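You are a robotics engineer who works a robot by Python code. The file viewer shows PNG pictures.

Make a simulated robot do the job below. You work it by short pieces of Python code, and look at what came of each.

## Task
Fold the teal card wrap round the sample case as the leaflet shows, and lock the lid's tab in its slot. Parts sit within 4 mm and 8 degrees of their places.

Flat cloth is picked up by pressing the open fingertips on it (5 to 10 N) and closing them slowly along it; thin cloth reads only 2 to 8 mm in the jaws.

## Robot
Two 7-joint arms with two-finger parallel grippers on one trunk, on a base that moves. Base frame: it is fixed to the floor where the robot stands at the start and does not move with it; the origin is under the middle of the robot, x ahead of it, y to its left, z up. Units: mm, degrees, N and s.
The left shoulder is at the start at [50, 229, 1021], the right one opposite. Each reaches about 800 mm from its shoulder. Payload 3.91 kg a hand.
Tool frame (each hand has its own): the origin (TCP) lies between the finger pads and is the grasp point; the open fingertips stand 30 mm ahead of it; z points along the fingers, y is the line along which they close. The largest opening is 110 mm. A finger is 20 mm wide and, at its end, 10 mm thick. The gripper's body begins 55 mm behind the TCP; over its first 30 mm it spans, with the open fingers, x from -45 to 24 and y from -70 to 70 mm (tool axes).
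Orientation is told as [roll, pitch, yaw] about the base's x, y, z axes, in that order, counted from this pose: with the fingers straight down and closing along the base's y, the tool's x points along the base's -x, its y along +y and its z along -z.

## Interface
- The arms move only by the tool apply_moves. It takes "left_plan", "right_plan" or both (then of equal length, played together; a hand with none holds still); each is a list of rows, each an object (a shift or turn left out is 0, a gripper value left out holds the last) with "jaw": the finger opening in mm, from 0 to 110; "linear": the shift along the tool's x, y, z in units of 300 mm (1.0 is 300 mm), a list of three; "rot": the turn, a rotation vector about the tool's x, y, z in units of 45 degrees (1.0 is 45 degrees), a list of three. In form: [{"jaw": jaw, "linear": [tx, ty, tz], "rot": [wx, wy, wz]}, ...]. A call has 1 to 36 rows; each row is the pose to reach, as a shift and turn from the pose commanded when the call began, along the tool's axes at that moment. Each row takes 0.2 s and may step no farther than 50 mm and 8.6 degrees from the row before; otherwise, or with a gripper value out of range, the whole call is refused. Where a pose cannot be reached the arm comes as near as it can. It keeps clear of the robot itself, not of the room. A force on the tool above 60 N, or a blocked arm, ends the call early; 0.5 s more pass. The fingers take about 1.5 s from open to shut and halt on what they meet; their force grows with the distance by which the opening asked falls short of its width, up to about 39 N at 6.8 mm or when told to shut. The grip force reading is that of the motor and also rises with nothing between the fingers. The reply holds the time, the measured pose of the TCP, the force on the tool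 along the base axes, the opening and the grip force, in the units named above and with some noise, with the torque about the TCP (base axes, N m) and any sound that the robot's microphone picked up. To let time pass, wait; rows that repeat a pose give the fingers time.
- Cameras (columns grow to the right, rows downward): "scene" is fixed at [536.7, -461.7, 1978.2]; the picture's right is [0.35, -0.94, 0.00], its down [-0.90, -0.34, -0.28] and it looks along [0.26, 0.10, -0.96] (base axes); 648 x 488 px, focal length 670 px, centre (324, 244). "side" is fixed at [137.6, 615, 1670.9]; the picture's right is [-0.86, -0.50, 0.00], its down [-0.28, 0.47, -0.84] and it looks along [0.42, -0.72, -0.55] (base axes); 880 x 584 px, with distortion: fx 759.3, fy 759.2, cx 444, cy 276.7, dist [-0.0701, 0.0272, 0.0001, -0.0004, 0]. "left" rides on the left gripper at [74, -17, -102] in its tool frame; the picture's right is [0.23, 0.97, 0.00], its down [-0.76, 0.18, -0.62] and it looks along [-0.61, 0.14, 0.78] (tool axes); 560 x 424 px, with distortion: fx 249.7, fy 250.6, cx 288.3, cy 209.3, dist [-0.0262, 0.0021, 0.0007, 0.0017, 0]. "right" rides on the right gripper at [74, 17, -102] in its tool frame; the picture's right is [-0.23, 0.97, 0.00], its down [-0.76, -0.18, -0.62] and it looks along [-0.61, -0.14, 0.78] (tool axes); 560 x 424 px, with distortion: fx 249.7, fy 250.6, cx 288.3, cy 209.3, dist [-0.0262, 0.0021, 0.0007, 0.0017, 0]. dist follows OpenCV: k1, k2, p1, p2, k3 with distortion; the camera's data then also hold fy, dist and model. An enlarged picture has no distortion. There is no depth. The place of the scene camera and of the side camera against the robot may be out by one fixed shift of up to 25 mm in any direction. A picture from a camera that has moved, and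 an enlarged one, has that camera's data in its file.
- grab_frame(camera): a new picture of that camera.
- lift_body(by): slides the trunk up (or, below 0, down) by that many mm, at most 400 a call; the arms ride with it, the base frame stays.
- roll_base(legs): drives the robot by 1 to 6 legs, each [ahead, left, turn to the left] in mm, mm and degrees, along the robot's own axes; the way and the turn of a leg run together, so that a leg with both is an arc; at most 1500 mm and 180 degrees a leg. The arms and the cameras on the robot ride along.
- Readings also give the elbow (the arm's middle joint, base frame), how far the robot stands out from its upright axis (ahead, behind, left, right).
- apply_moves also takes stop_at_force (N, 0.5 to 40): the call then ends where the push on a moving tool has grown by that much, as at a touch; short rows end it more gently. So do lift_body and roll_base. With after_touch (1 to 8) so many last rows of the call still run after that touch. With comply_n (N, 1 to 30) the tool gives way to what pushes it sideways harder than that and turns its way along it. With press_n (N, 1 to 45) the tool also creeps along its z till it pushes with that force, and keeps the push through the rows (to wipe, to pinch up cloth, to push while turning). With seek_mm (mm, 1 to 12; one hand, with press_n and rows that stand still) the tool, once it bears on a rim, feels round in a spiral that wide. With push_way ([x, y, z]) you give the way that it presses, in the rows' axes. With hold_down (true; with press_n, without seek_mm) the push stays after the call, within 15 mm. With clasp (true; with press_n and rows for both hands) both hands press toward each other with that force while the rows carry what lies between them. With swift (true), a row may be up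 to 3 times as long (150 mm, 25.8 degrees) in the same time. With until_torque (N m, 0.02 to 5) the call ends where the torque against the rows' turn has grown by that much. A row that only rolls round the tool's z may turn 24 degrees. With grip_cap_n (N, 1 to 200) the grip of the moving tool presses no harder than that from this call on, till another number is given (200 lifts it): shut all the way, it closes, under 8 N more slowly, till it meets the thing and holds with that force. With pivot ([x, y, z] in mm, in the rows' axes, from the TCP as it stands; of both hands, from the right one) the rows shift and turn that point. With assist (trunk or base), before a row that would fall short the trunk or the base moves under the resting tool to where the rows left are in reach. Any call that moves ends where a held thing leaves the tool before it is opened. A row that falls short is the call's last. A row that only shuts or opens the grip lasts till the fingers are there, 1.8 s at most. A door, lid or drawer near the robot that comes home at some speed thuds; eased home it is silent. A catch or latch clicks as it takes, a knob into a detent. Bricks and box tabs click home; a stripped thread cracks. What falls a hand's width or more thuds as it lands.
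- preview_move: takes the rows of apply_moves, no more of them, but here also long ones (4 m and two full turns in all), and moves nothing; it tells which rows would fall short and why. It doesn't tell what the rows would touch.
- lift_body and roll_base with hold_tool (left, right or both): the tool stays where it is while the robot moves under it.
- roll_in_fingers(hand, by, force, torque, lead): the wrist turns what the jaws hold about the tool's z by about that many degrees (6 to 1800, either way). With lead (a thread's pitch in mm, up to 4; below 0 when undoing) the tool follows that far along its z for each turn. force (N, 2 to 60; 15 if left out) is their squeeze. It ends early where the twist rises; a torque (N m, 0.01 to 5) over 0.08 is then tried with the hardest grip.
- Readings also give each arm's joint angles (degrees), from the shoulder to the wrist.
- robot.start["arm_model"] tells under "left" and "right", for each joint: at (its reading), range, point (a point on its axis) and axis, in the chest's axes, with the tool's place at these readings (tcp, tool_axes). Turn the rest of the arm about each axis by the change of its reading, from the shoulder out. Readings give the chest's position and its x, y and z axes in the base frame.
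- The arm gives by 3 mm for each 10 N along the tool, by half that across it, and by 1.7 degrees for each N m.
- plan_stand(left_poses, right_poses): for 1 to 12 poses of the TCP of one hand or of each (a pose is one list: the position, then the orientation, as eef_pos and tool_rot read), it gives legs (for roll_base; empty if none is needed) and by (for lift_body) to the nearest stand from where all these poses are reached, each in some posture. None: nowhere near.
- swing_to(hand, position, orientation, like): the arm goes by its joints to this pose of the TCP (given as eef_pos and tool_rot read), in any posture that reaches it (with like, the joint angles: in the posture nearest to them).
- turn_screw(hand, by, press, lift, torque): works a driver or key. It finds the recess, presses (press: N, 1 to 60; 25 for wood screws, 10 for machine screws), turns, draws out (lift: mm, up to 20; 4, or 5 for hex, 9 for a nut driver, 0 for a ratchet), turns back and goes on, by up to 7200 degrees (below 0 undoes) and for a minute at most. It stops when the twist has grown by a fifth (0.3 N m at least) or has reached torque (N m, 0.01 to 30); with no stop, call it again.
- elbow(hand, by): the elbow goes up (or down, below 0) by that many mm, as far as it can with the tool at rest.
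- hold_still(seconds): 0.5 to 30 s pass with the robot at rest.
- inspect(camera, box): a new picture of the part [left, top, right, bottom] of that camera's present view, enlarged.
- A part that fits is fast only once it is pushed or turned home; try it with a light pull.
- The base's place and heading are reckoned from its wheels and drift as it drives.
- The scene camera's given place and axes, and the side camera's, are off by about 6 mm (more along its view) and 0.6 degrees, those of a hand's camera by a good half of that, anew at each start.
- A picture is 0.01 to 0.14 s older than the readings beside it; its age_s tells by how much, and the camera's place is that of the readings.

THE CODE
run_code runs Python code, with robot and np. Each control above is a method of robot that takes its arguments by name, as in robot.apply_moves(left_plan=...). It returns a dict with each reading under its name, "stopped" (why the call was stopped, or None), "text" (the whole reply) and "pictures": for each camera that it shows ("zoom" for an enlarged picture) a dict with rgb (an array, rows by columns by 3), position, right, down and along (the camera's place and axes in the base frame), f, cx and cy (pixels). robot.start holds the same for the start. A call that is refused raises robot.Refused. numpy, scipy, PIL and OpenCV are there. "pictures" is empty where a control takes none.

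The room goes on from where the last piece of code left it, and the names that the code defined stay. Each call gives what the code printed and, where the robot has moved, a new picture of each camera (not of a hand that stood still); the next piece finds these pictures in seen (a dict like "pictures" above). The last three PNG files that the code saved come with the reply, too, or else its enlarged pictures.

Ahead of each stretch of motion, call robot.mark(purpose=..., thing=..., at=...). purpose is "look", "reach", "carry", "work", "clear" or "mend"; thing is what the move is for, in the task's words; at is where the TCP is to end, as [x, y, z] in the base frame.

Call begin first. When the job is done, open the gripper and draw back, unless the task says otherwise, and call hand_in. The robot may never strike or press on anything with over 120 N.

Request:
begin()

```text
The code runs in /workdir/runs/start0.
time_s: 0.0
left_eef_pos: [352.2, 15.9, 1160.6]
left_tool_rot: [0.1, 0.0, 0.0]
left_wrist_force: [-0.3, -0.4, 1.0]
left_moment: [0.0, -0.02, 0.02]
left_grip_width: 110.0
left_finger_force: 0.1
left_joint angles: [127.7, 12.1, -75.8, 79.1, -54.4, 115.2, -99.9]
left_elbow: [285.6, 272.7, 1211.6]
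right_eef_pos: [348.0, -332.3, 1156.1]
right_tool_rot: [0.0, 0.0, 0.0]
right_wrist_force: [0.5, 0.1, -0.2]
right_moment: [-0.01, -0.02, -0.02]
right_grip_width: 110.1
right_finger_force: 0.1
right_joint angles: [-6.8, 133.1, 36.6, 91.9, -43.4, 108.4, -152.9]
right_elbow: [93.7, -447.9, 1239.3]
trunk travel left (down, up): [-241.0, 262.0]
robot x, y, heading: [-1.6, -0.5, 0.2]
stands out: [397.0, 295.0, 341.0, 520.0]
chest position: [-0.6, -0.8, 1019.8]
chest axes: [[1.0, 0.0, 0.0], [0.0, 1.0, 0.0], [0.0, 0.0, 1.0]]
at 0 s; pictures: scene, right, left, side
```

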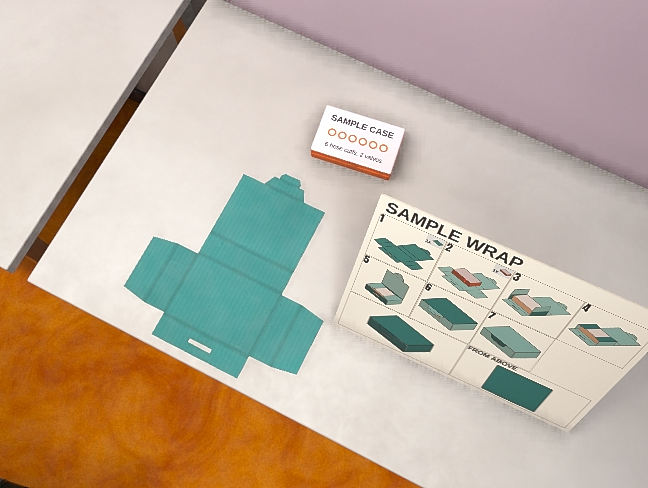

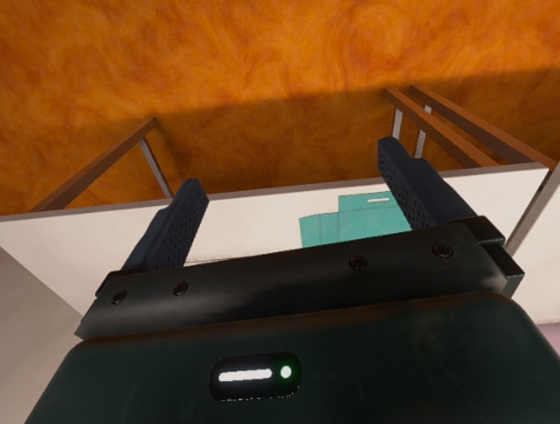

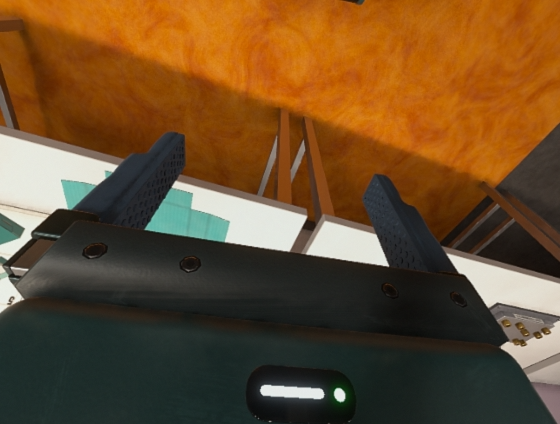

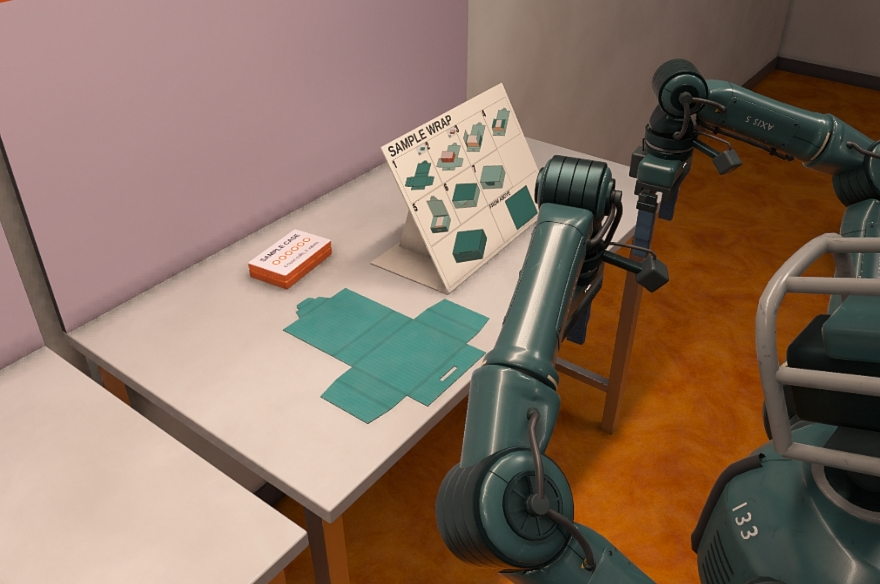

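```python
from PIL import Image
import cv2
def save(p,name,scale=1):
    im=Image.fromarray(np.asarray(p['rgb']).astype(np.uint8))
    if scale!=1: im=im.resize((int(im.width*scale),int(im.height*scale)),Image.LANCZOS)
    im.save(name); return im
r=robot.inspect(camera='scene',box=[330,185,648,435]); p=r['pictures']['zoom']; print({k:(v if k!='rgb' else v.shape) for k,v in p.items()}); save(p,'a.png')
r=robot.inspect(camera='side',box=[370,75,550,295]); p=r['pictures']['zoom']; save(p,'b.png')
r=robot.inspect(camera='scene',box=[110,160,340,390]); p=r['pictures']['zoom']; save(p,'c.png')
print(robot.start.keys()); print(robot.start['arm_model'])
```

```text
{'position': array([ 536.7, -461.7, 1978.2]), 'right': array([ 0.3494, -0.937 ,  0.    ]), 'down': array([-0.899 , -0.3352, -0.2818]), 'along': array([ 0.2641,  0.0985, -0.9595]), 'f': 1308.6, 'cx': 15.6, 'cy': 115.2, 'age_s': 0.098, 'rgb': (488, 648, 3)}
dict_keys(['stopped', 'text', 'time_s', 'left_eef_pos', 'left_tool_rot', 'left_wrist_force', 'left_moment', 'left_grip_width', 'left_finger_force', 'left_joint angles', 'left_elbow', 'right_eef_pos', 'right_tool_rot', 'right_wrist_force', 'right_moment', 'right_grip_width', 'right_finger_force', 'right_joint angles', 'right_elbow', 'trunk travel left (down, up)', 'robot x, y, heading', 'stands out', 'chest position', 'chest axes', 'pictures', 'arm_model'])
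{'left': {'at': [127.68, 12.09, -75.79, 79.13, -54.39, 115.16, -99.92], 'range': [[-66.0, 170.0], [-23.0, 147.0], [-147.0, 147.0], [2.0, 144.0], [-164.0, 164.0], [-115.0, 115.0], [-172.0, 172.0]], 'point': [[50.0, 164.6, 0.0], [50.0, 229.0, 0.0], [122.0, 248.5, 55.6], [290.1, 275.0, 191.7], [320.3, 197.1, 243.0], [352.2, 15.2, 329.8], [352.2, 15.2, 274.8]], 'axis': [[0.0, -1.0, 0.0], [-0.6113, 0.0, 0.7914], [-0.7739, -0.2094, -0.5977], [0.6332, -0.2401, -0.7358], [-0.1563, 0.8914, -0.4254], [0.985, 0.1727, 0.0], [0.0, 0.0003, 1.0]], 'slides': [False, False, False, False, False, False, False], 'tcp': [352.2, 15.2, 139.8], 'tool_axes': [[-1.0, -0.0005, 0.0], [-0.0005, 1.0, -0.0003], [0.0, -0.0003, -1.0]]}, 'right': {'at': [-6.76, 133.14, 36.63, 91.9, -43.38, 108.35, -152.91], 'range': [[-66.0, 170.0], [-23.0, 147.0], [-147.0, 147.0], [2.0, 144.0], [-164.0, 164.0], [-115.0, 115.0], [-172.0, 172.0]], 'point': [[50.0, -164.6, 0.0], [50.0, -229.0, 0.0], [57.5, -296.9, 63.1], [91.9, -447.0, 217.3], [175.2, -419.9, 261.3], [347.6, -331.8, 325.6], [347.6, -331.8, 270.6]], 'axis': [[0.0, -1.0, 0.0], [-0.993, 0.0, 0.1178], [0.0805, -0.7297, 0.679], [-0.5235, 0.5488, 0.6518], [0.8451, 0.4319, 0.3151], [-0.455, 0.8905, -0.0001], [0.0003, 0.0, -1.0]], 'slides': [False, False, False, False, False, False, False], 'tcp': [347.7, -331.8, 135.6], 'tool_axes': [[-1.0, 0.0004, -0.0003], [0.0004, 1.0, 0.0], [0.0003, 0.0, -1.0]]}}
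at 0 s; pictures: a.png, b.png, c.png
```

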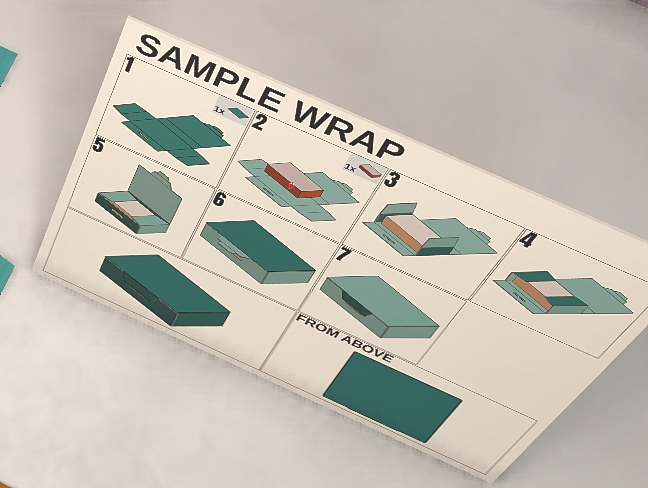

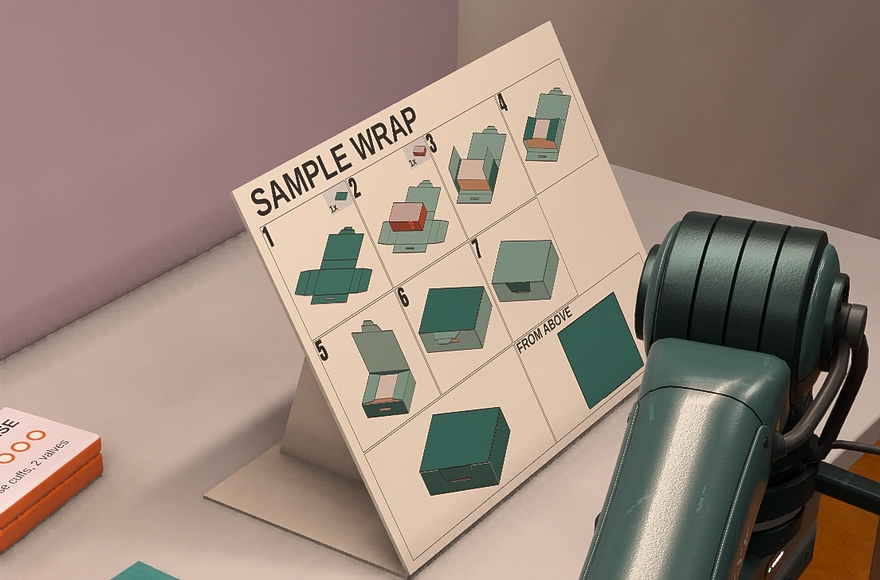

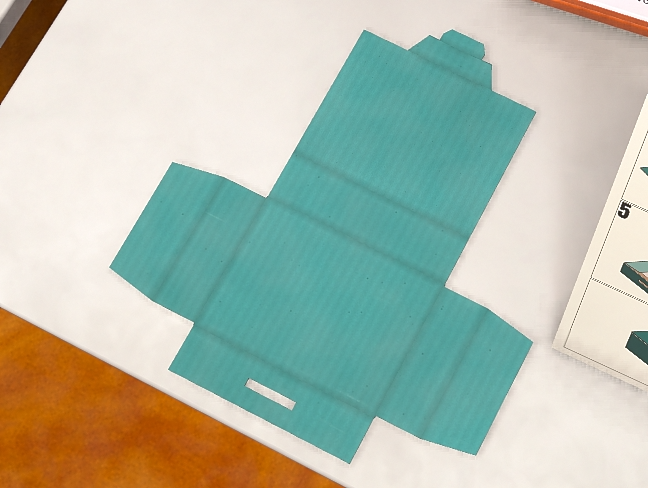

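```python
def zoom(cam,box,name=None,scale=1):
    p=robot.inspect(camera=cam,box=box)['pictures']['zoom']
    if name: save(p,name,scale)
    return p
def tile(ps,name,cols=2):
    ims=[np.asarray(p['rgb']).astype(np.uint8) if isinstance(p,dict) else p for p in ps]
    h=max(i.shape[0] for i in ims); w=max(i.shape[1] for i in ims)
    rows=(len(ims)+cols-1)//cols
    out=np.zeros((rows*h,cols*w,3),np.uint8)
    for k,i in enumerate(ims):
        out[(k//cols)*h:(k//cols)*h+i.shape[0],(k%cols)*w:(k%cols)*w+i.shape[1]]=i
    Image.fromarray(out).save(name)
ps=[zoom('scene',b) for b in ([365,215,455,283],[430,240,520,308],[495,270,585,338],[560,295,648,363])]
tile(ps,'a.png')
ps=[zoom('scene',b) for b in ([345,255,435,323],[405,280,495,348],[465,305,555,373],[355,300,445,368])]
tile(ps,'b.png')
ps=[zoom('side',b) for b in ([405,190,480,240],[435,170,510,220],[455,152,530,202],[432,220,507,270])]
tile(ps,'c.png')
```

```text
at 0 s; pictures: a.png, b.png, c.png
```

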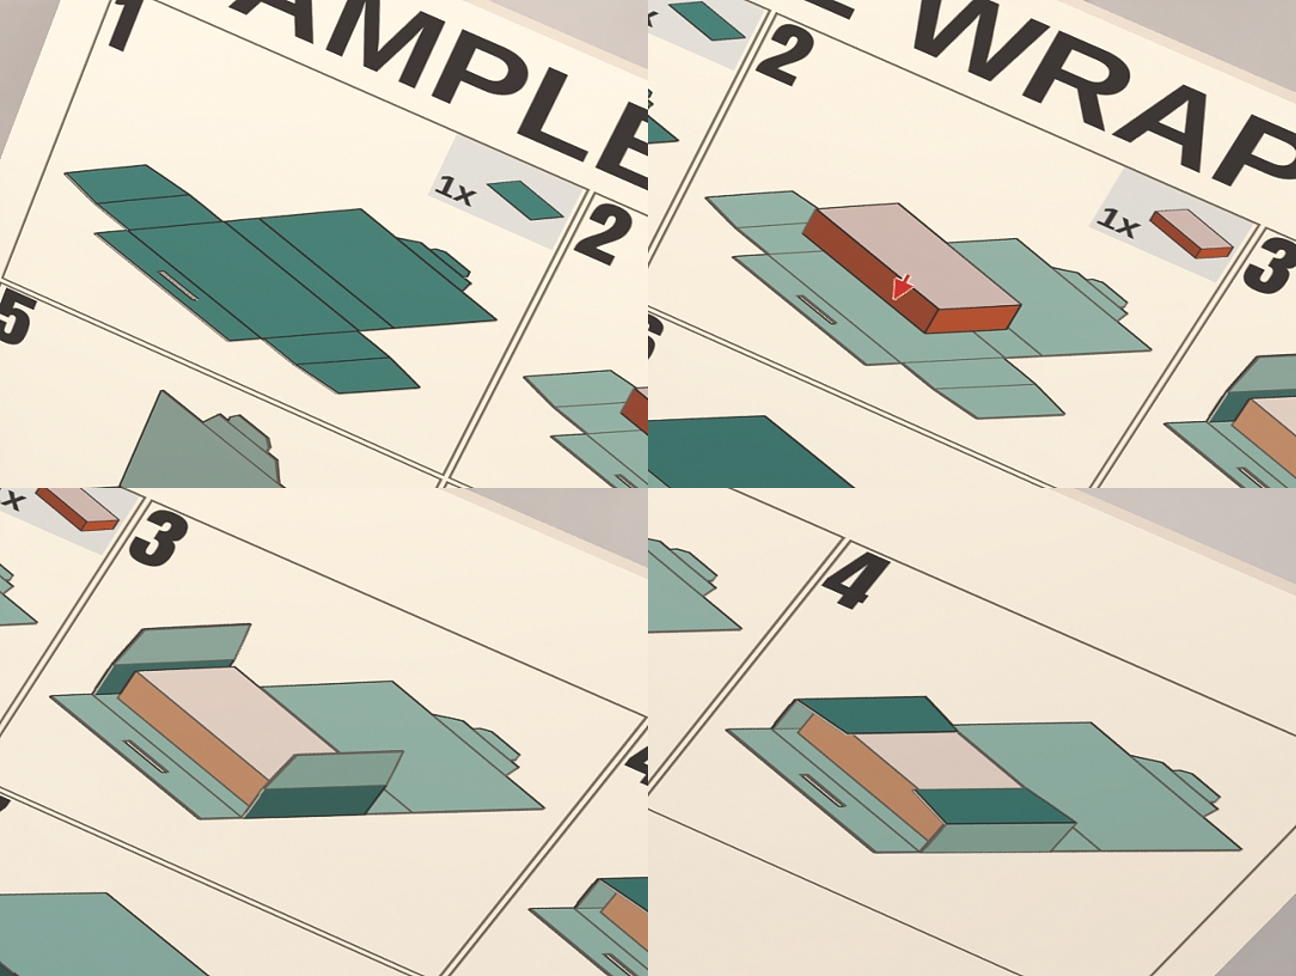

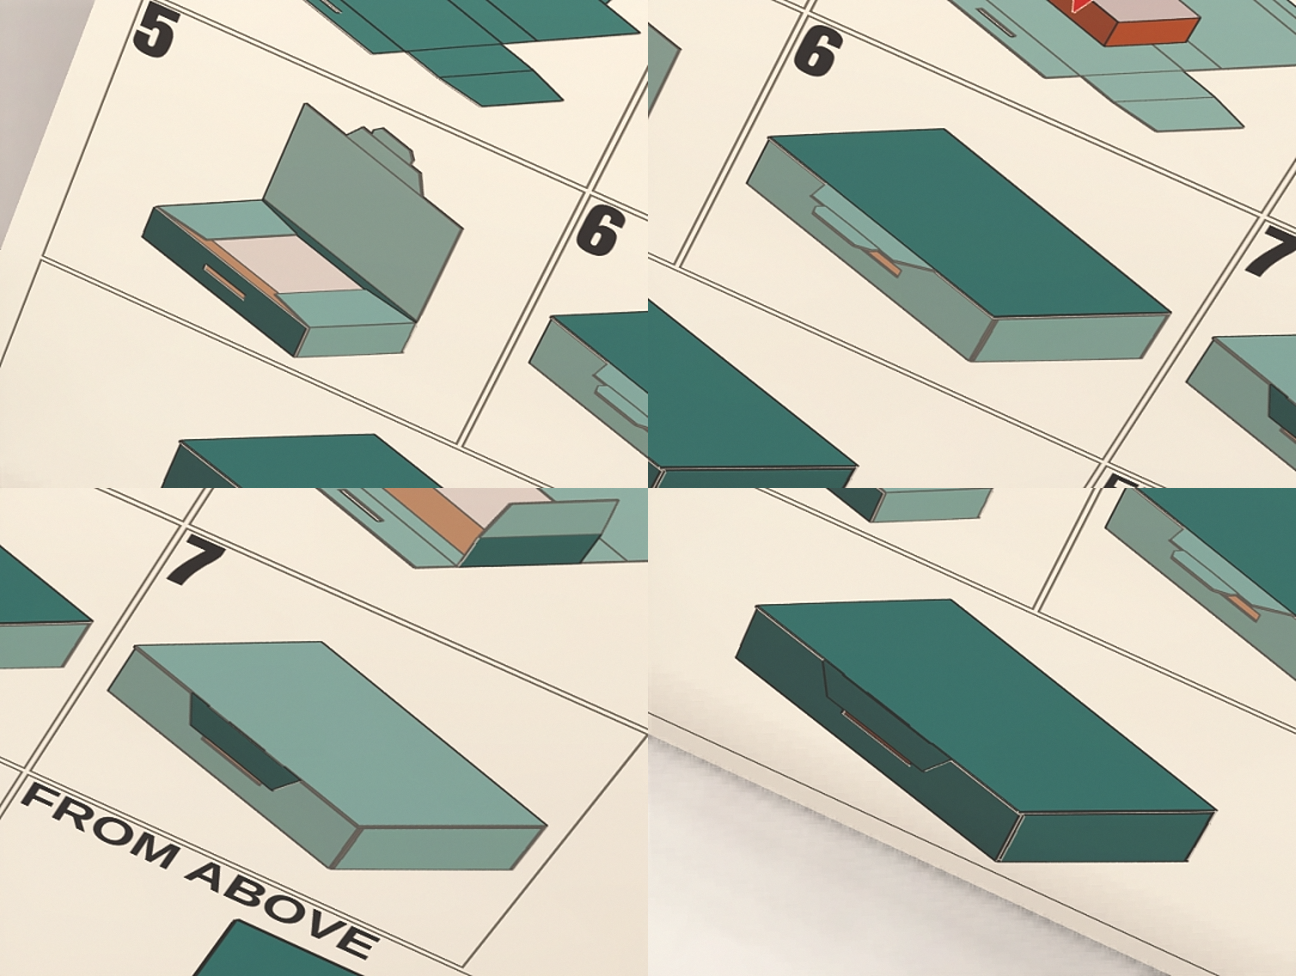

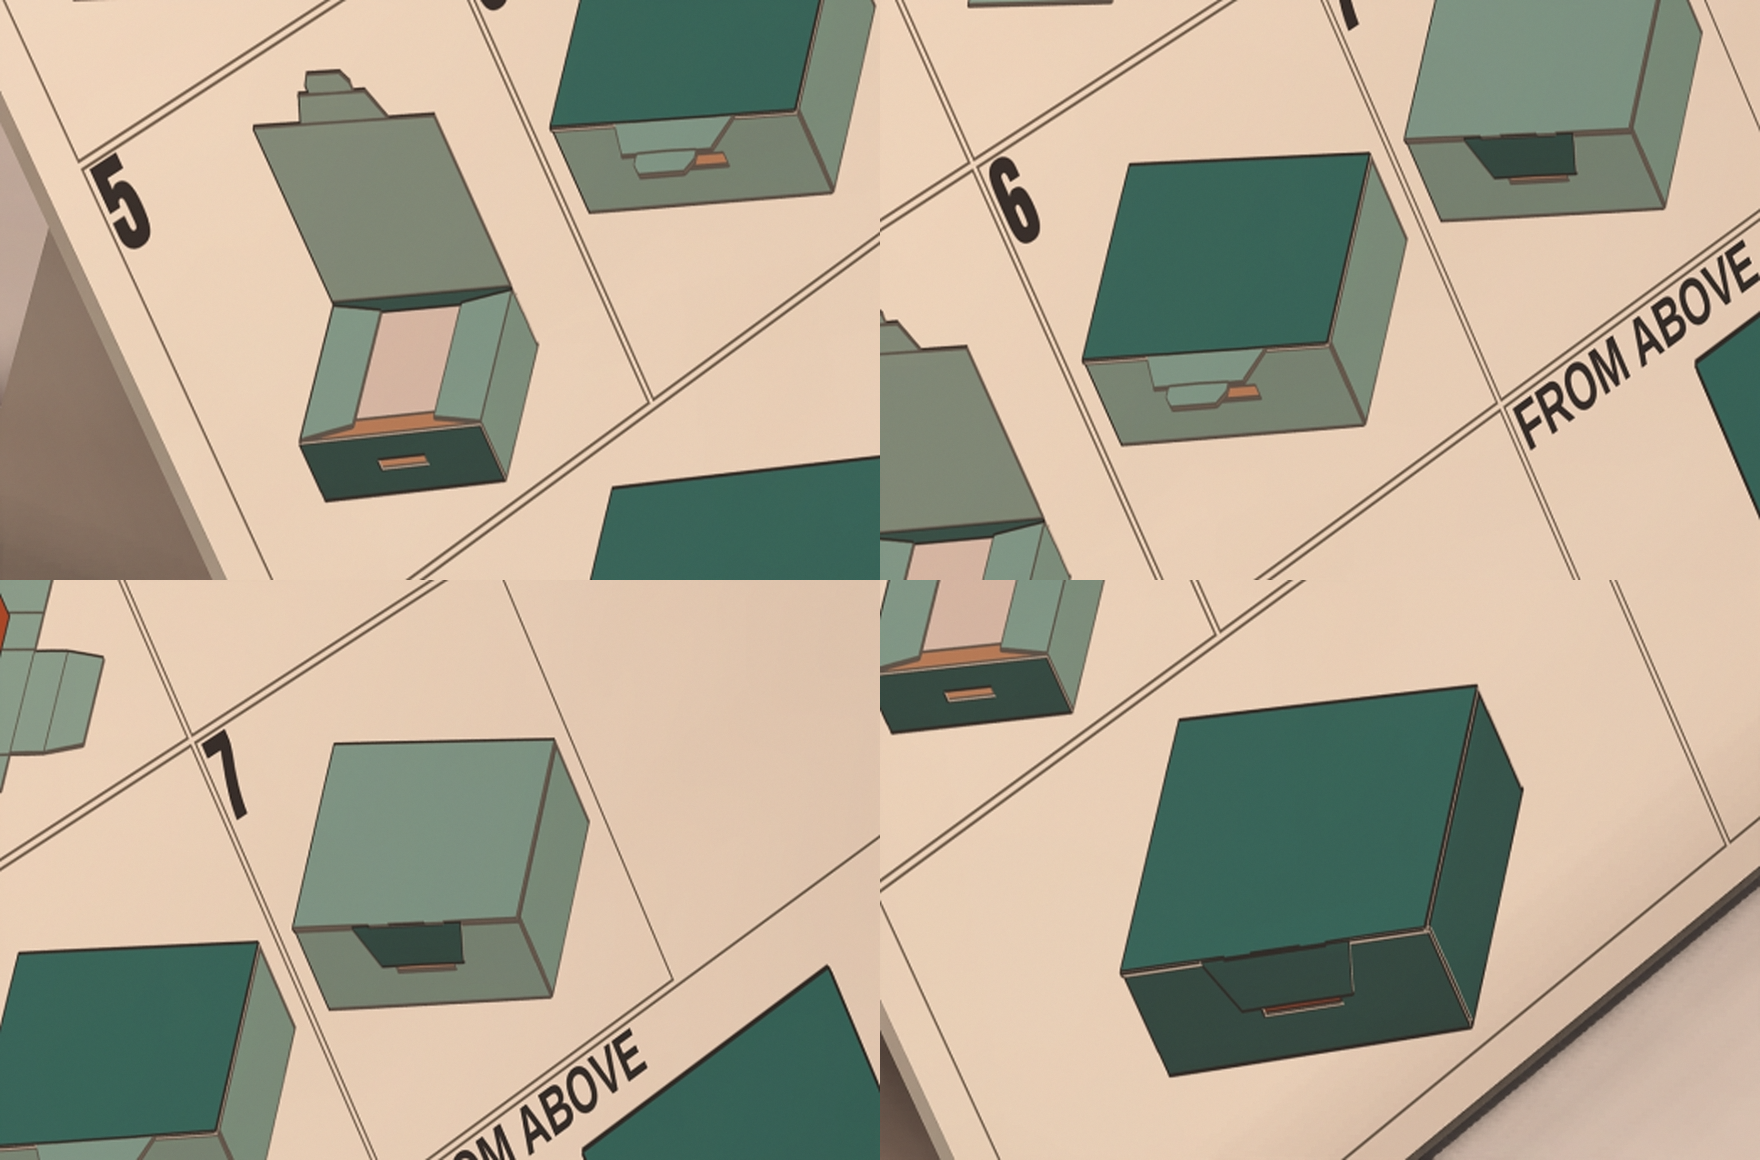

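```python
Z={}
Z['s_blank']=zoom('scene',[115,165,335,385],'a.png',2)
Z['d_blank']=zoom('side',[275,280,500,430],'b.png',1.5)
Z['s_case']=zoom('scene',[300,95,420,185])
Z['d_case']=zoom('side',[236,222,344,294])
tile([Z['s_case'],Z['d_case']],'c.png')
for k,p in Z.items(): print(k,{a:(v if a!='rgb' else v.shape) for a,v in p.items()})
```

```text
s_blank {'position': array([ 536.7, -461.7, 1978.2]), 'right': array([ 0.3494, -0.937 ,  0.    ]), 'down': array([-0.899 , -0.3352, -0.2818]), 'along': array([ 0.2641,  0.0985, -0.9595]), 'f': 1487.0, 'cx': 543.6, 'cy': 175.2, 'age_s': 0.098, 'rgb': (488, 648, 3)}
d_blank {'position': array([ 137.6,  615. , 1670.9]), 'right': array([-0.8649, -0.502 ,  0.    ]), 'down': array([-0.2754,  0.4745, -0.8361]), 'along': array([ 0.4197, -0.7231, -0.5486]), 'f': 2920.3, 'cx': 658.7, 'cy': -12.9, 'age_s': 0.117, 'rgb': (580, 880, 3)}
s_case {'position': array([ 536.7, -461.7, 1978.2]), 'right': array([ 0.3494, -0.937 ,  0.    ]), 'down': array([-0.899 , -0.3352, -0.2818]), 'along': array([ 0.2641,  0.0985, -0.9595]), 'f': 3620.1, 'cx': 129.6, 'cy': 805.6, 'age_s': 0.098, 'rgb': (488, 648, 3)}
d_case {'position': array([ 137.6,  615. , 1670.9]), 'right': array([-0.8649, -0.502 ,  0.    ]), 'down': array([-0.2754,  0.4745, -0.8361]), 'along': array([ 0.4197, -0.7231, -0.5486]), 'f': 6087.4, 'cx': 1679.6, 'cy': 440.9, 'age_s': 0.117, 'rgb': (580, 880, 3)}
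at 0 s; pictures: a.png, b.png, c.png
```

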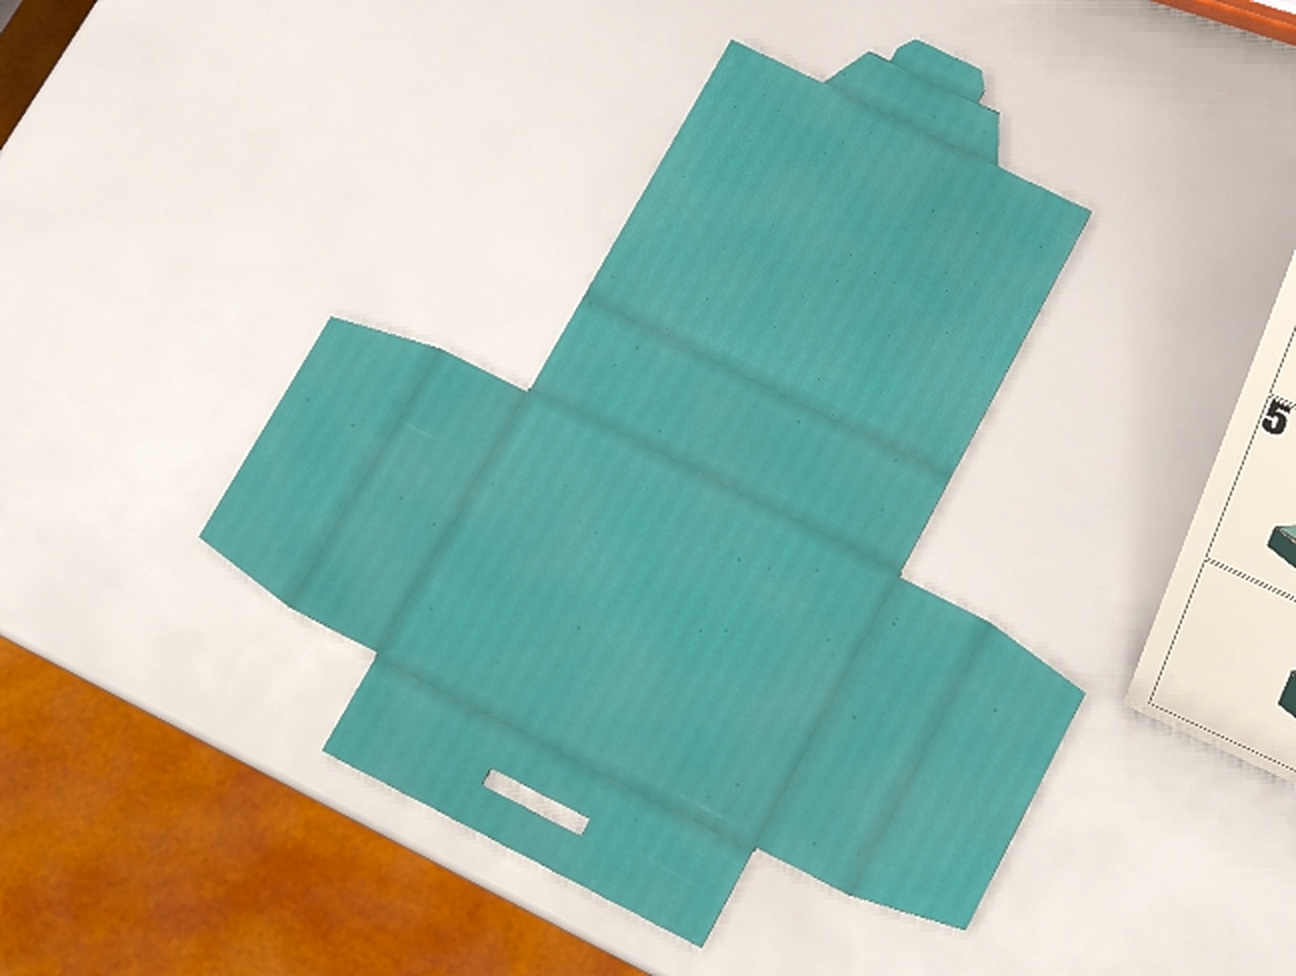

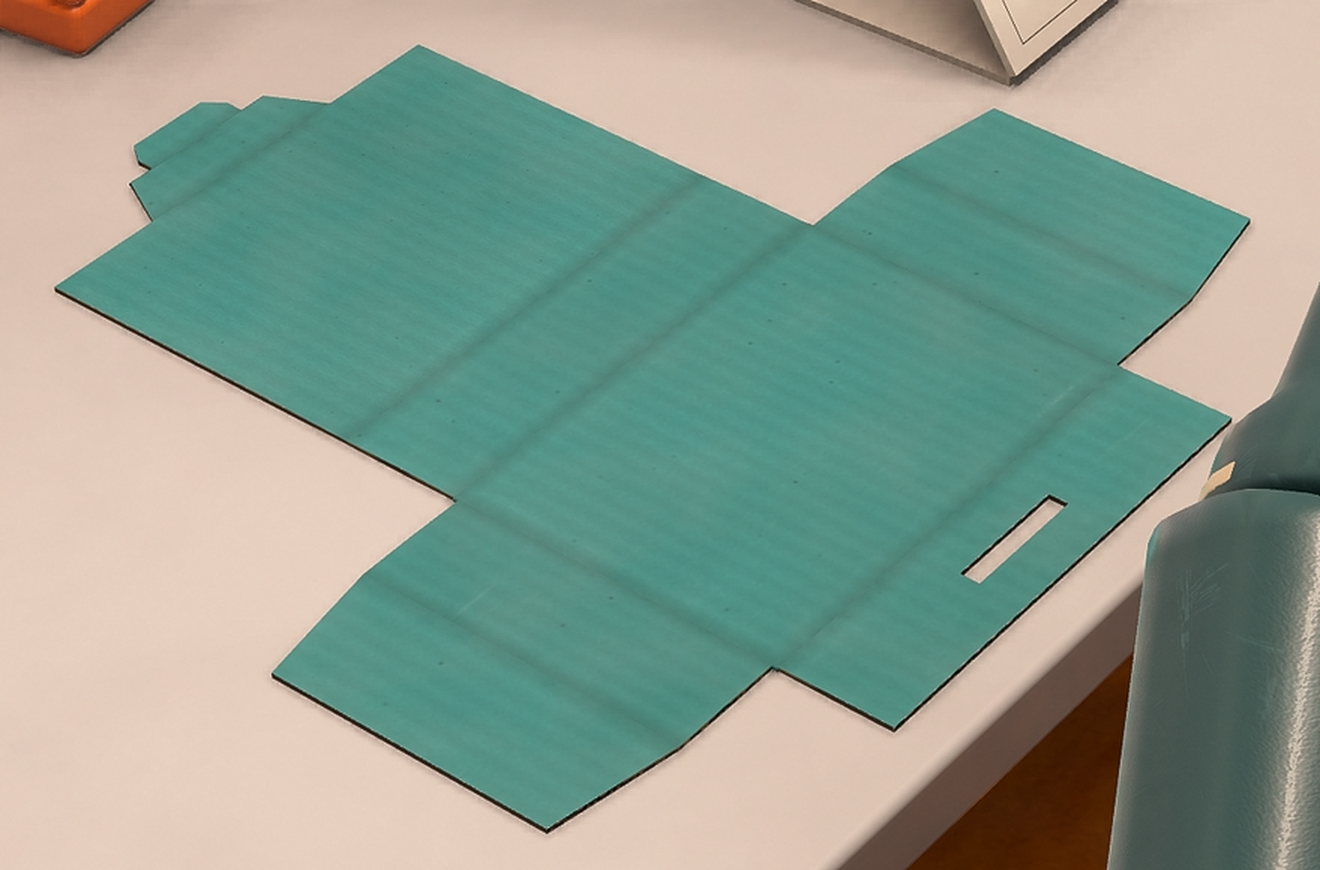

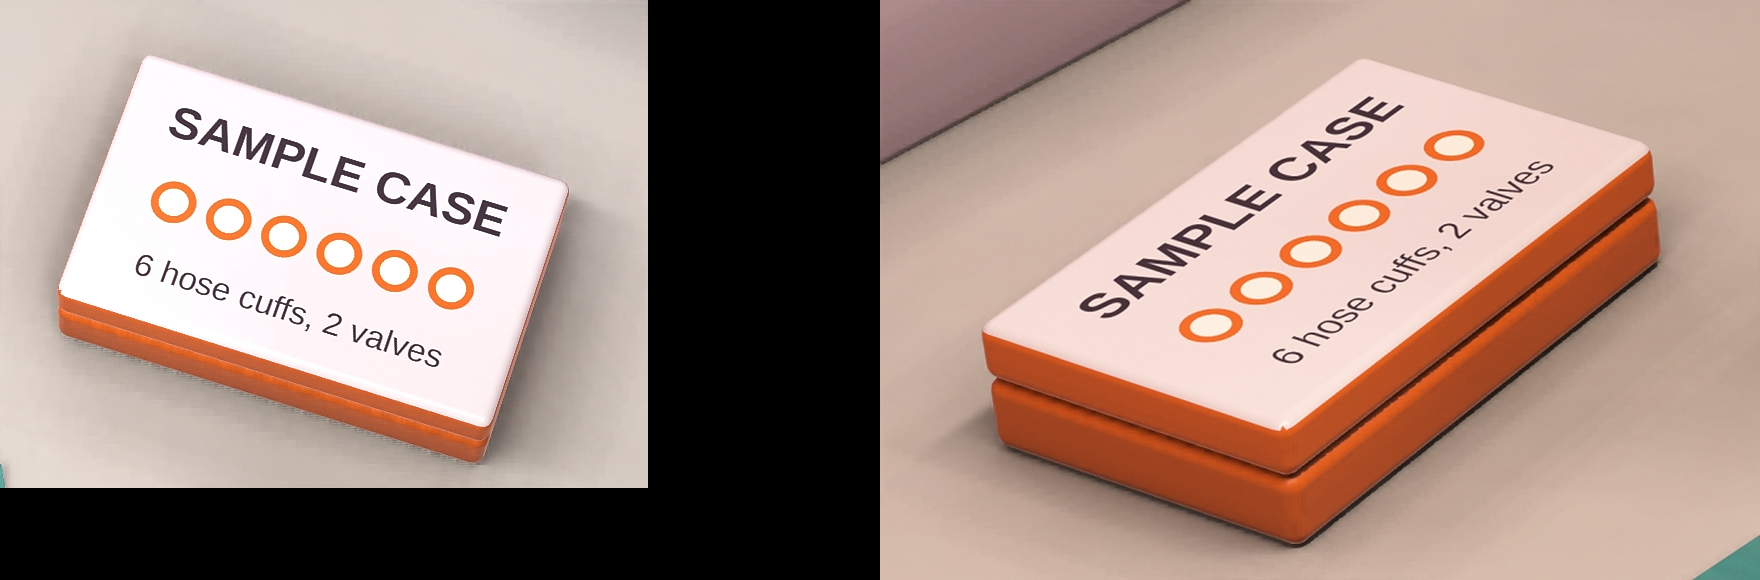

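```python
np.set_printoptions(precision=1,suppress=True,linewidth=160)
def ray(p,u,v):
    if 'dist' in p and p['dist'] is not None:
        K=np.array([[p['f'],0,p['cx']],[0,p.get('fy',p['f']),p['cy']],[0,0,1.]])
        x,y=cv2.undistortPoints(np.array([[[u,v]]],float),K,np.array(p['dist'],float))[0,0]
    else: x=(u-p['cx'])/p['f']; y=(v-p['cy'])/p['f']
    d=np.array(p['right'])*x+np.array(p['down'])*y+np.array(p['along'])
    return np.array(p['position'],float),d/np.linalg.norm(d)
def proj(p,X):
    X=np.atleast_2d(np.array(X,float))-p['position']
    R=np.array([p['right'],p['down'],p['along']]); c=X@R.T
    if 'dist' in p and p['dist'] is not None:
        K=np.array([[p['f'],0,p['cx']],[0,p.get('fy',p['f']),p['cy']],[0,0,1.]])
        return cv2.projectPoints(c,np.zeros(3),np.zeros(3),K,np.array(p['dist'],float))[0][:,0]
    return np.c_[p['cx']+p['f']*c[:,0]/c[:,2],p['cy']+p['f']*c[:,1]/c[:,2]]
def tri(*rays):
    A=np.zeros((3,3));b=np.zeros(3)
    for o,d in rays:
        M=np.eye(3)-np.outer(d,d);A+=M;b+=M@o
    X=np.linalg.solve(A,b)
    return X,[float(np.linalg.norm(np.cross(X-o,d))) for o,d in rays]
def onz(p,u,v,z):
    o,d=ray(p,u,v); return o+d*(z-o[2])/d[2]
pts={'lidL':((732,40),(55,288)),'lidR':((1091,211),(418,45)),'baseBL':((529,390),(456,499)),'baseBR':((901,576),(813,225)),
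'flapLB':((332,317),(272,674)),'flapLF':((200,537),(547,828)),'baseFL':((376,653),(775,667)),'frontL':((324,750),(893,727)),'frontR':((703,946),(1231,418)),
'baseFR':((755,849),(1118,364)),'flapRF':((965,930),(1250,220)),'flapRB':((1085,694),(995,109)),'tabL':((870,52),(130,183)),'tabR':((999,113),(263,96))}
P={}
for k,(a,b) in pts.items():
    X,e=tri(ray(Z['s_blank'],a[0]/2,a[1]/2),ray(Z['d_blank'],b[0]/1.5,b[1]/1.5)); P[k]=X; print(k,X,np.array(e))
cpts={'BL':((146,53),(980-880,328)),'BR':((572,184),(1362-880,55)),'FR':((490,429),(1653-880,147)),'FL':((57,292),(1286-880,432))}
C={}
for k,(a,b) in cpts.items():
    X,e=tri(ray(Z['s_case'],*a),ray(Z['d_case'],*b)); C[k]=X; print(k,X,np.array(e))
for c in ('left','right'):
    p=robot.start['pictures'][c]; print({a:(v if a!='rgb' else v.shape) for a,v in p.items()})
Z['r0']=zoom('right',[290,175,420,265],'a.png',2)
Z['l0']=zoom('left',[50,150,240,260],'b.png',2)
```

```text
lidL [ 918.8 -165.4  857.9] [1.3 1.3]
lidR [ 900.8 -327.4  858.8] [1.4 1.4]
baseBL [ 755.  -146.9  856.9] [1.2 1.2]
baseBR [ 736.7 -310.6  856.7] [1.1 1.1]
flapLB [755.3 -62.1 856.5] [1.1 1.1]
flapLF [656.5 -51.3 856.3] [1.1 1.1]
baseFL [ 638.6 -133.7  856.1] [0.9 0.9]
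frontL [ 598.3 -130.3  855.5] [1.3 1.3]
frontR [ 580.7 -292.9  855.5] [1. 1.]
baseFR [ 620.8 -297.4  856.6] [1.3 1.3]
flapRF [ 620.2 -382.   856.4] [1.2 1.2]
flapRB [ 718.6 -392.9  857.5] [1.3 1.3]
tabL [ 933.7 -219.6  857.9] [1.6 1.6]
tabR [ 926.9 -278.2  858.7] [1.3 1.3]
BL [1083.6 -263.4  892.5] [1.5 1.5]
BR [1087.8 -411.4  893.4] [2. 2.]
FR [ 996.8 -414.1  891.6] [1.8 1.8]
FL [ 992.4 -266.3  891.2] [1. 1.]
{'position': array([ 277.1,   -2.2, 1261.9]), 'right': array([-0.2,  1. , -0. ]), 'down': array([0.8, 0.2, 0.6]), 'along': array([ 0.6,  0.1, -0.8]), 'f': 249.7, 'cx': 288.3, 'cy': 209.3, 'fy': 250.6, 'dist': array([-0.,  0.,  0.,  0.,  0.]), 'model': 'radial', 'age_s': 0.092, 'rgb': (424, 560, 3)}
{'position': array([ 274.3, -312.6, 1258.2]), 'right': array([ 0.2,  1. , -0. ]), 'down': array([ 0.8, -0.2,  0.6]), 'along': array([ 0.6, -0.1, -0.8]), 'f': 249.7, 'cx': 288.3, 'cy': 209.3, 'fy': 250.6, 'dist': array([-0.,  0.,  0.,  0.,  0.]), 'model': 'radial', 'age_s': 0.115, 'rgb': (424, 560, 3)}
at 0 s; pictures: a.png, b.png
```

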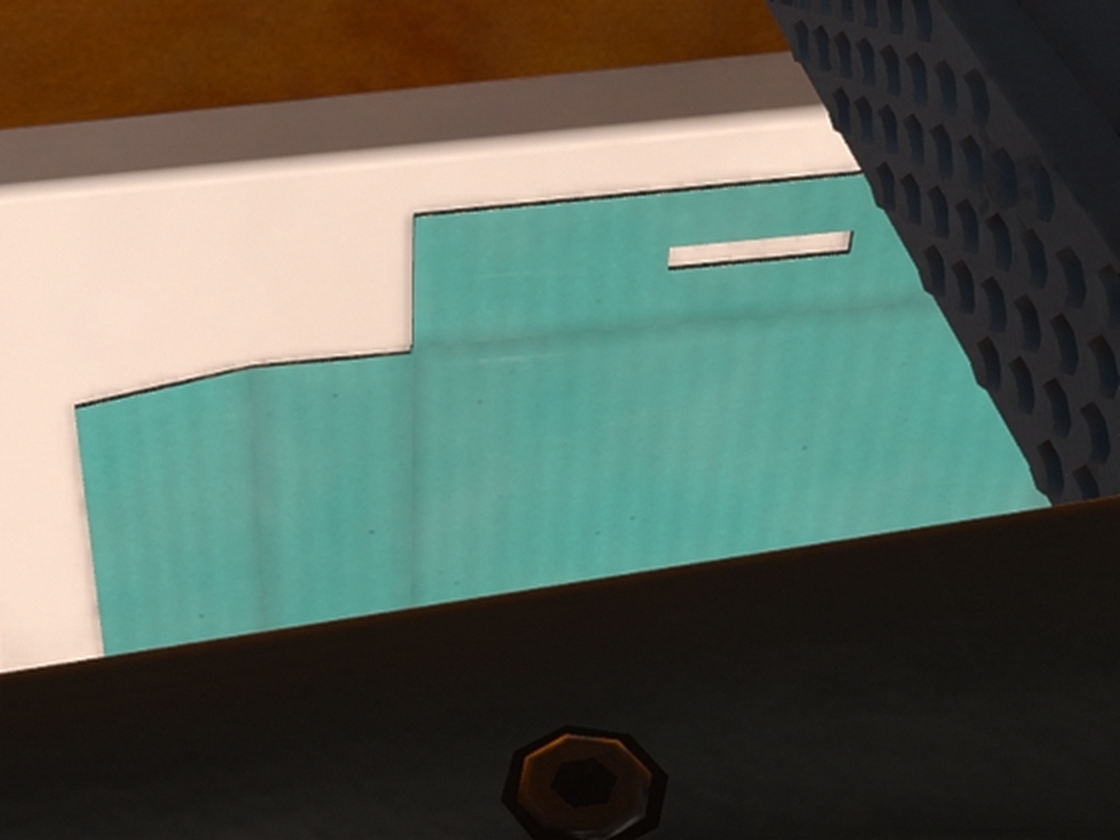

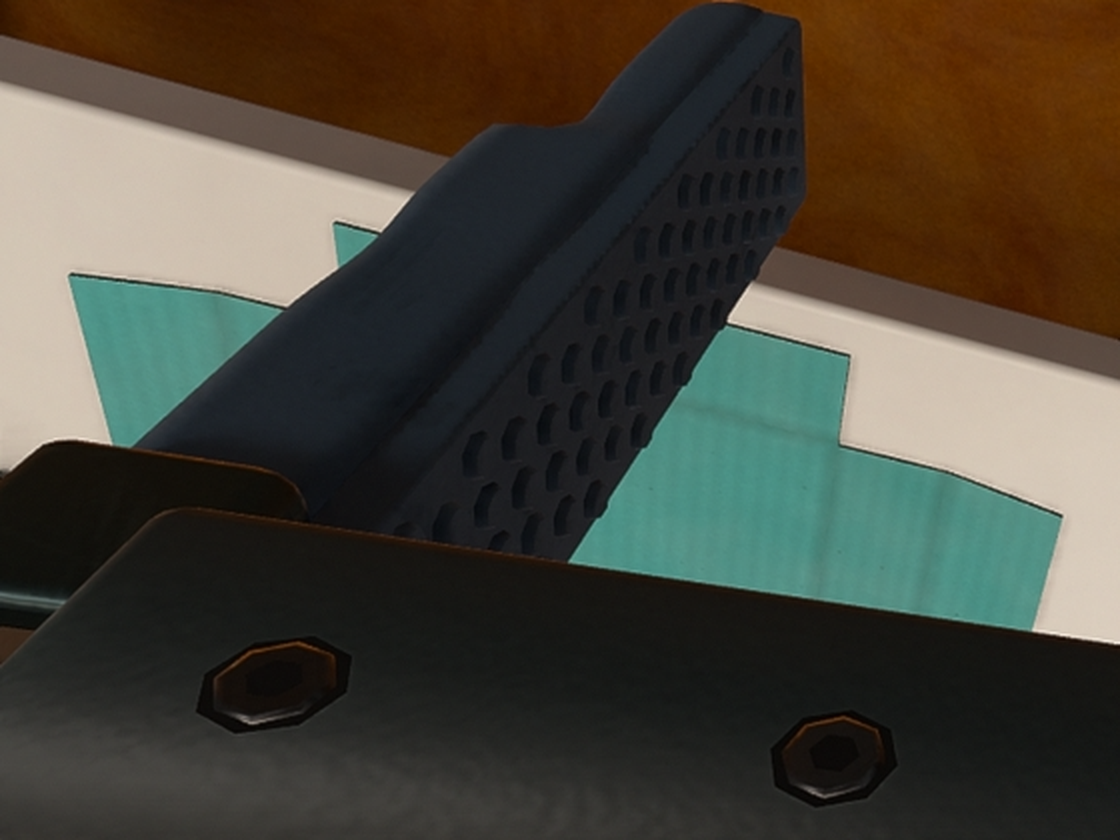

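```python
for k,a,b in (('flapRF',(75,406),(70,274)),('frontR',(414,215),(333,223))):
    X,e=tri(ray(Z['r0'],a[0]/2,a[1]/2),ray(Z['l0'],b[0]/2,b[1]/2)); print(k,X,e,X-P[k])
from scipy.optimize import least_squares
obs=[('r0','flapRF',(75,406)),('r0','frontR',(414,215)),('r0','baseFR',(412,352)),('l0','flapRF',(70,274)),('l0','frontR',(333,223)),('l0','frontL',(850,356)),('l0','baseFL',(840,446)),('l0','flapLF',(1062,517))]
def res(s):
    return np.concatenate([proj(Z[c],P[k]+s)[0]-np.array(uv)/2 for c,k,uv in obs])
o=least_squares(res,np.zeros(3)); print(o.x,o.fun)
# blank frame
ex=(P['lidL']+P['lidR']-P['frontL']-P['frontR']); ex[2]=0; ex/=np.linalg.norm(ex); ey=np.array([-ex[1],ex[0],0])
c0=(P['baseBL']+P['baseBR']+P['baseFL']+P['baseFR'])/4
print(c0,np.degrees(np.arctan2(ex[1],ex[0])))
for k in P: print(k,np.array([(P[k]-c0)@ex,(P[k]-c0)@ey]))
def rect(p,org,e1,e2,r1,r2,s=3):
    # image: up=e1, left=e2
    a=np.arange(r1[1],r1[0],-1/s); b=np.arange(r2[1],r2[0],-1/s)
    A,B=np.meshgrid(a,b,indexing='ij'); X=org+A[...,None]*e1+B[...,None]*e2
    uv=proj(p,X.reshape(-1,3)).reshape(A.shape+(2,)).astype(np.float32)
    im=cv2.remap(np.asarray(p['rgb']).astype(np.uint8),uv[...,0]-0.5,uv[...,1]-0.5,cv2.INTER_CUBIC).copy()
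    st=10 if s<8 else 5
    for v in range(int(np.ceil(r1[0]/st))*st,int(r1[1])+1,st):
        y=int(round((r1[1]-v)*s)); cv2.line(im,(0,y),(10,y),(255,0,0),1); cv2.putText(im,str(v),(12,y+4),0,0.35,(255,0,0),1)
        for w in range(int(np.ceil(r2[0]/st))*st,int(r2[1])+1,st):
            x=int(round((r2[1]-w)*s)); cv2.circle(im,(x,y),1,(255,0,0),-1)
    for w in range(int(np.ceil(r2[0]/st))*st,int(r2[1])+1,st):
        x=int(round((r2[1]-w)*s)); cv2.line(im,(x,0),(x,10),(255,0,0),1); cv2.putText(im,str(w),(x-10,22),0,0.33,(255,0,0),1)
    return im
Z['s_tab']=zoom('scene',[255,165,325,218]); Z['s_slot']=zoom('scene',[150,305,250,380])
Image.fromarray(rect(Z['s_tab'],c0+[0,0,1.5],ex,ey,(205,270),(-60,60),10)).save('a.png')
Image.fromarray(rect(Z['s_slot'],c0+[0,0,-1],ex,ey,(-125,-50),(-60,60),10)).save('b.png')
Z['s_all']=robot.grab_frame(camera='scene')['pictures']['scene']
Image.fromarray(rect(Z['s_all'],np.array([0,0,855.]),np.array([1.,0,0]),np.array([0,1.,0]),(450,1250),(-900,250),1.2)).save('c.png')
```

```text
flapRF [ 614.  -369.5  861.9] [2.338171362480015, 2.338171362479977] [-6.2 12.5  5.6]
frontR [ 575.6 -282.4  860.6] [1.6442760479125178, 1.6442760479122702] [-5.1 10.4  5.1]
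[-5.1 10.2  3.7] [-3.4  4.7 -0.4  2.   0.3  2.5 -0.3 -4.4  1.4 -3.8  2.4 -0.8  2.4 -1.7  3.6  0.6]
[ 687.8 -222.2  856.6] -6.2073111099531095
lidL [223.5  81.4]
lidR [223.2 -81.6]
baseBL [58.7 82.1]
baseBR [ 58.2 -82.6]
flapLB [ 49.8 166.5]
flapLF [-49.6 166.5]
baseFL [-58.4  82.6]
frontL [-98.9  81.7]
frontR [-98.8 -81.9]
baseFR [-58.5 -82.1]
flapRF [ -49.9 -166.2]
flapRB [  49.1 -166.4]
tabL [244.2  29.1]
tabR [243.7 -29.9]
at 0 s; pictures: a.png, b.png, c.png
```

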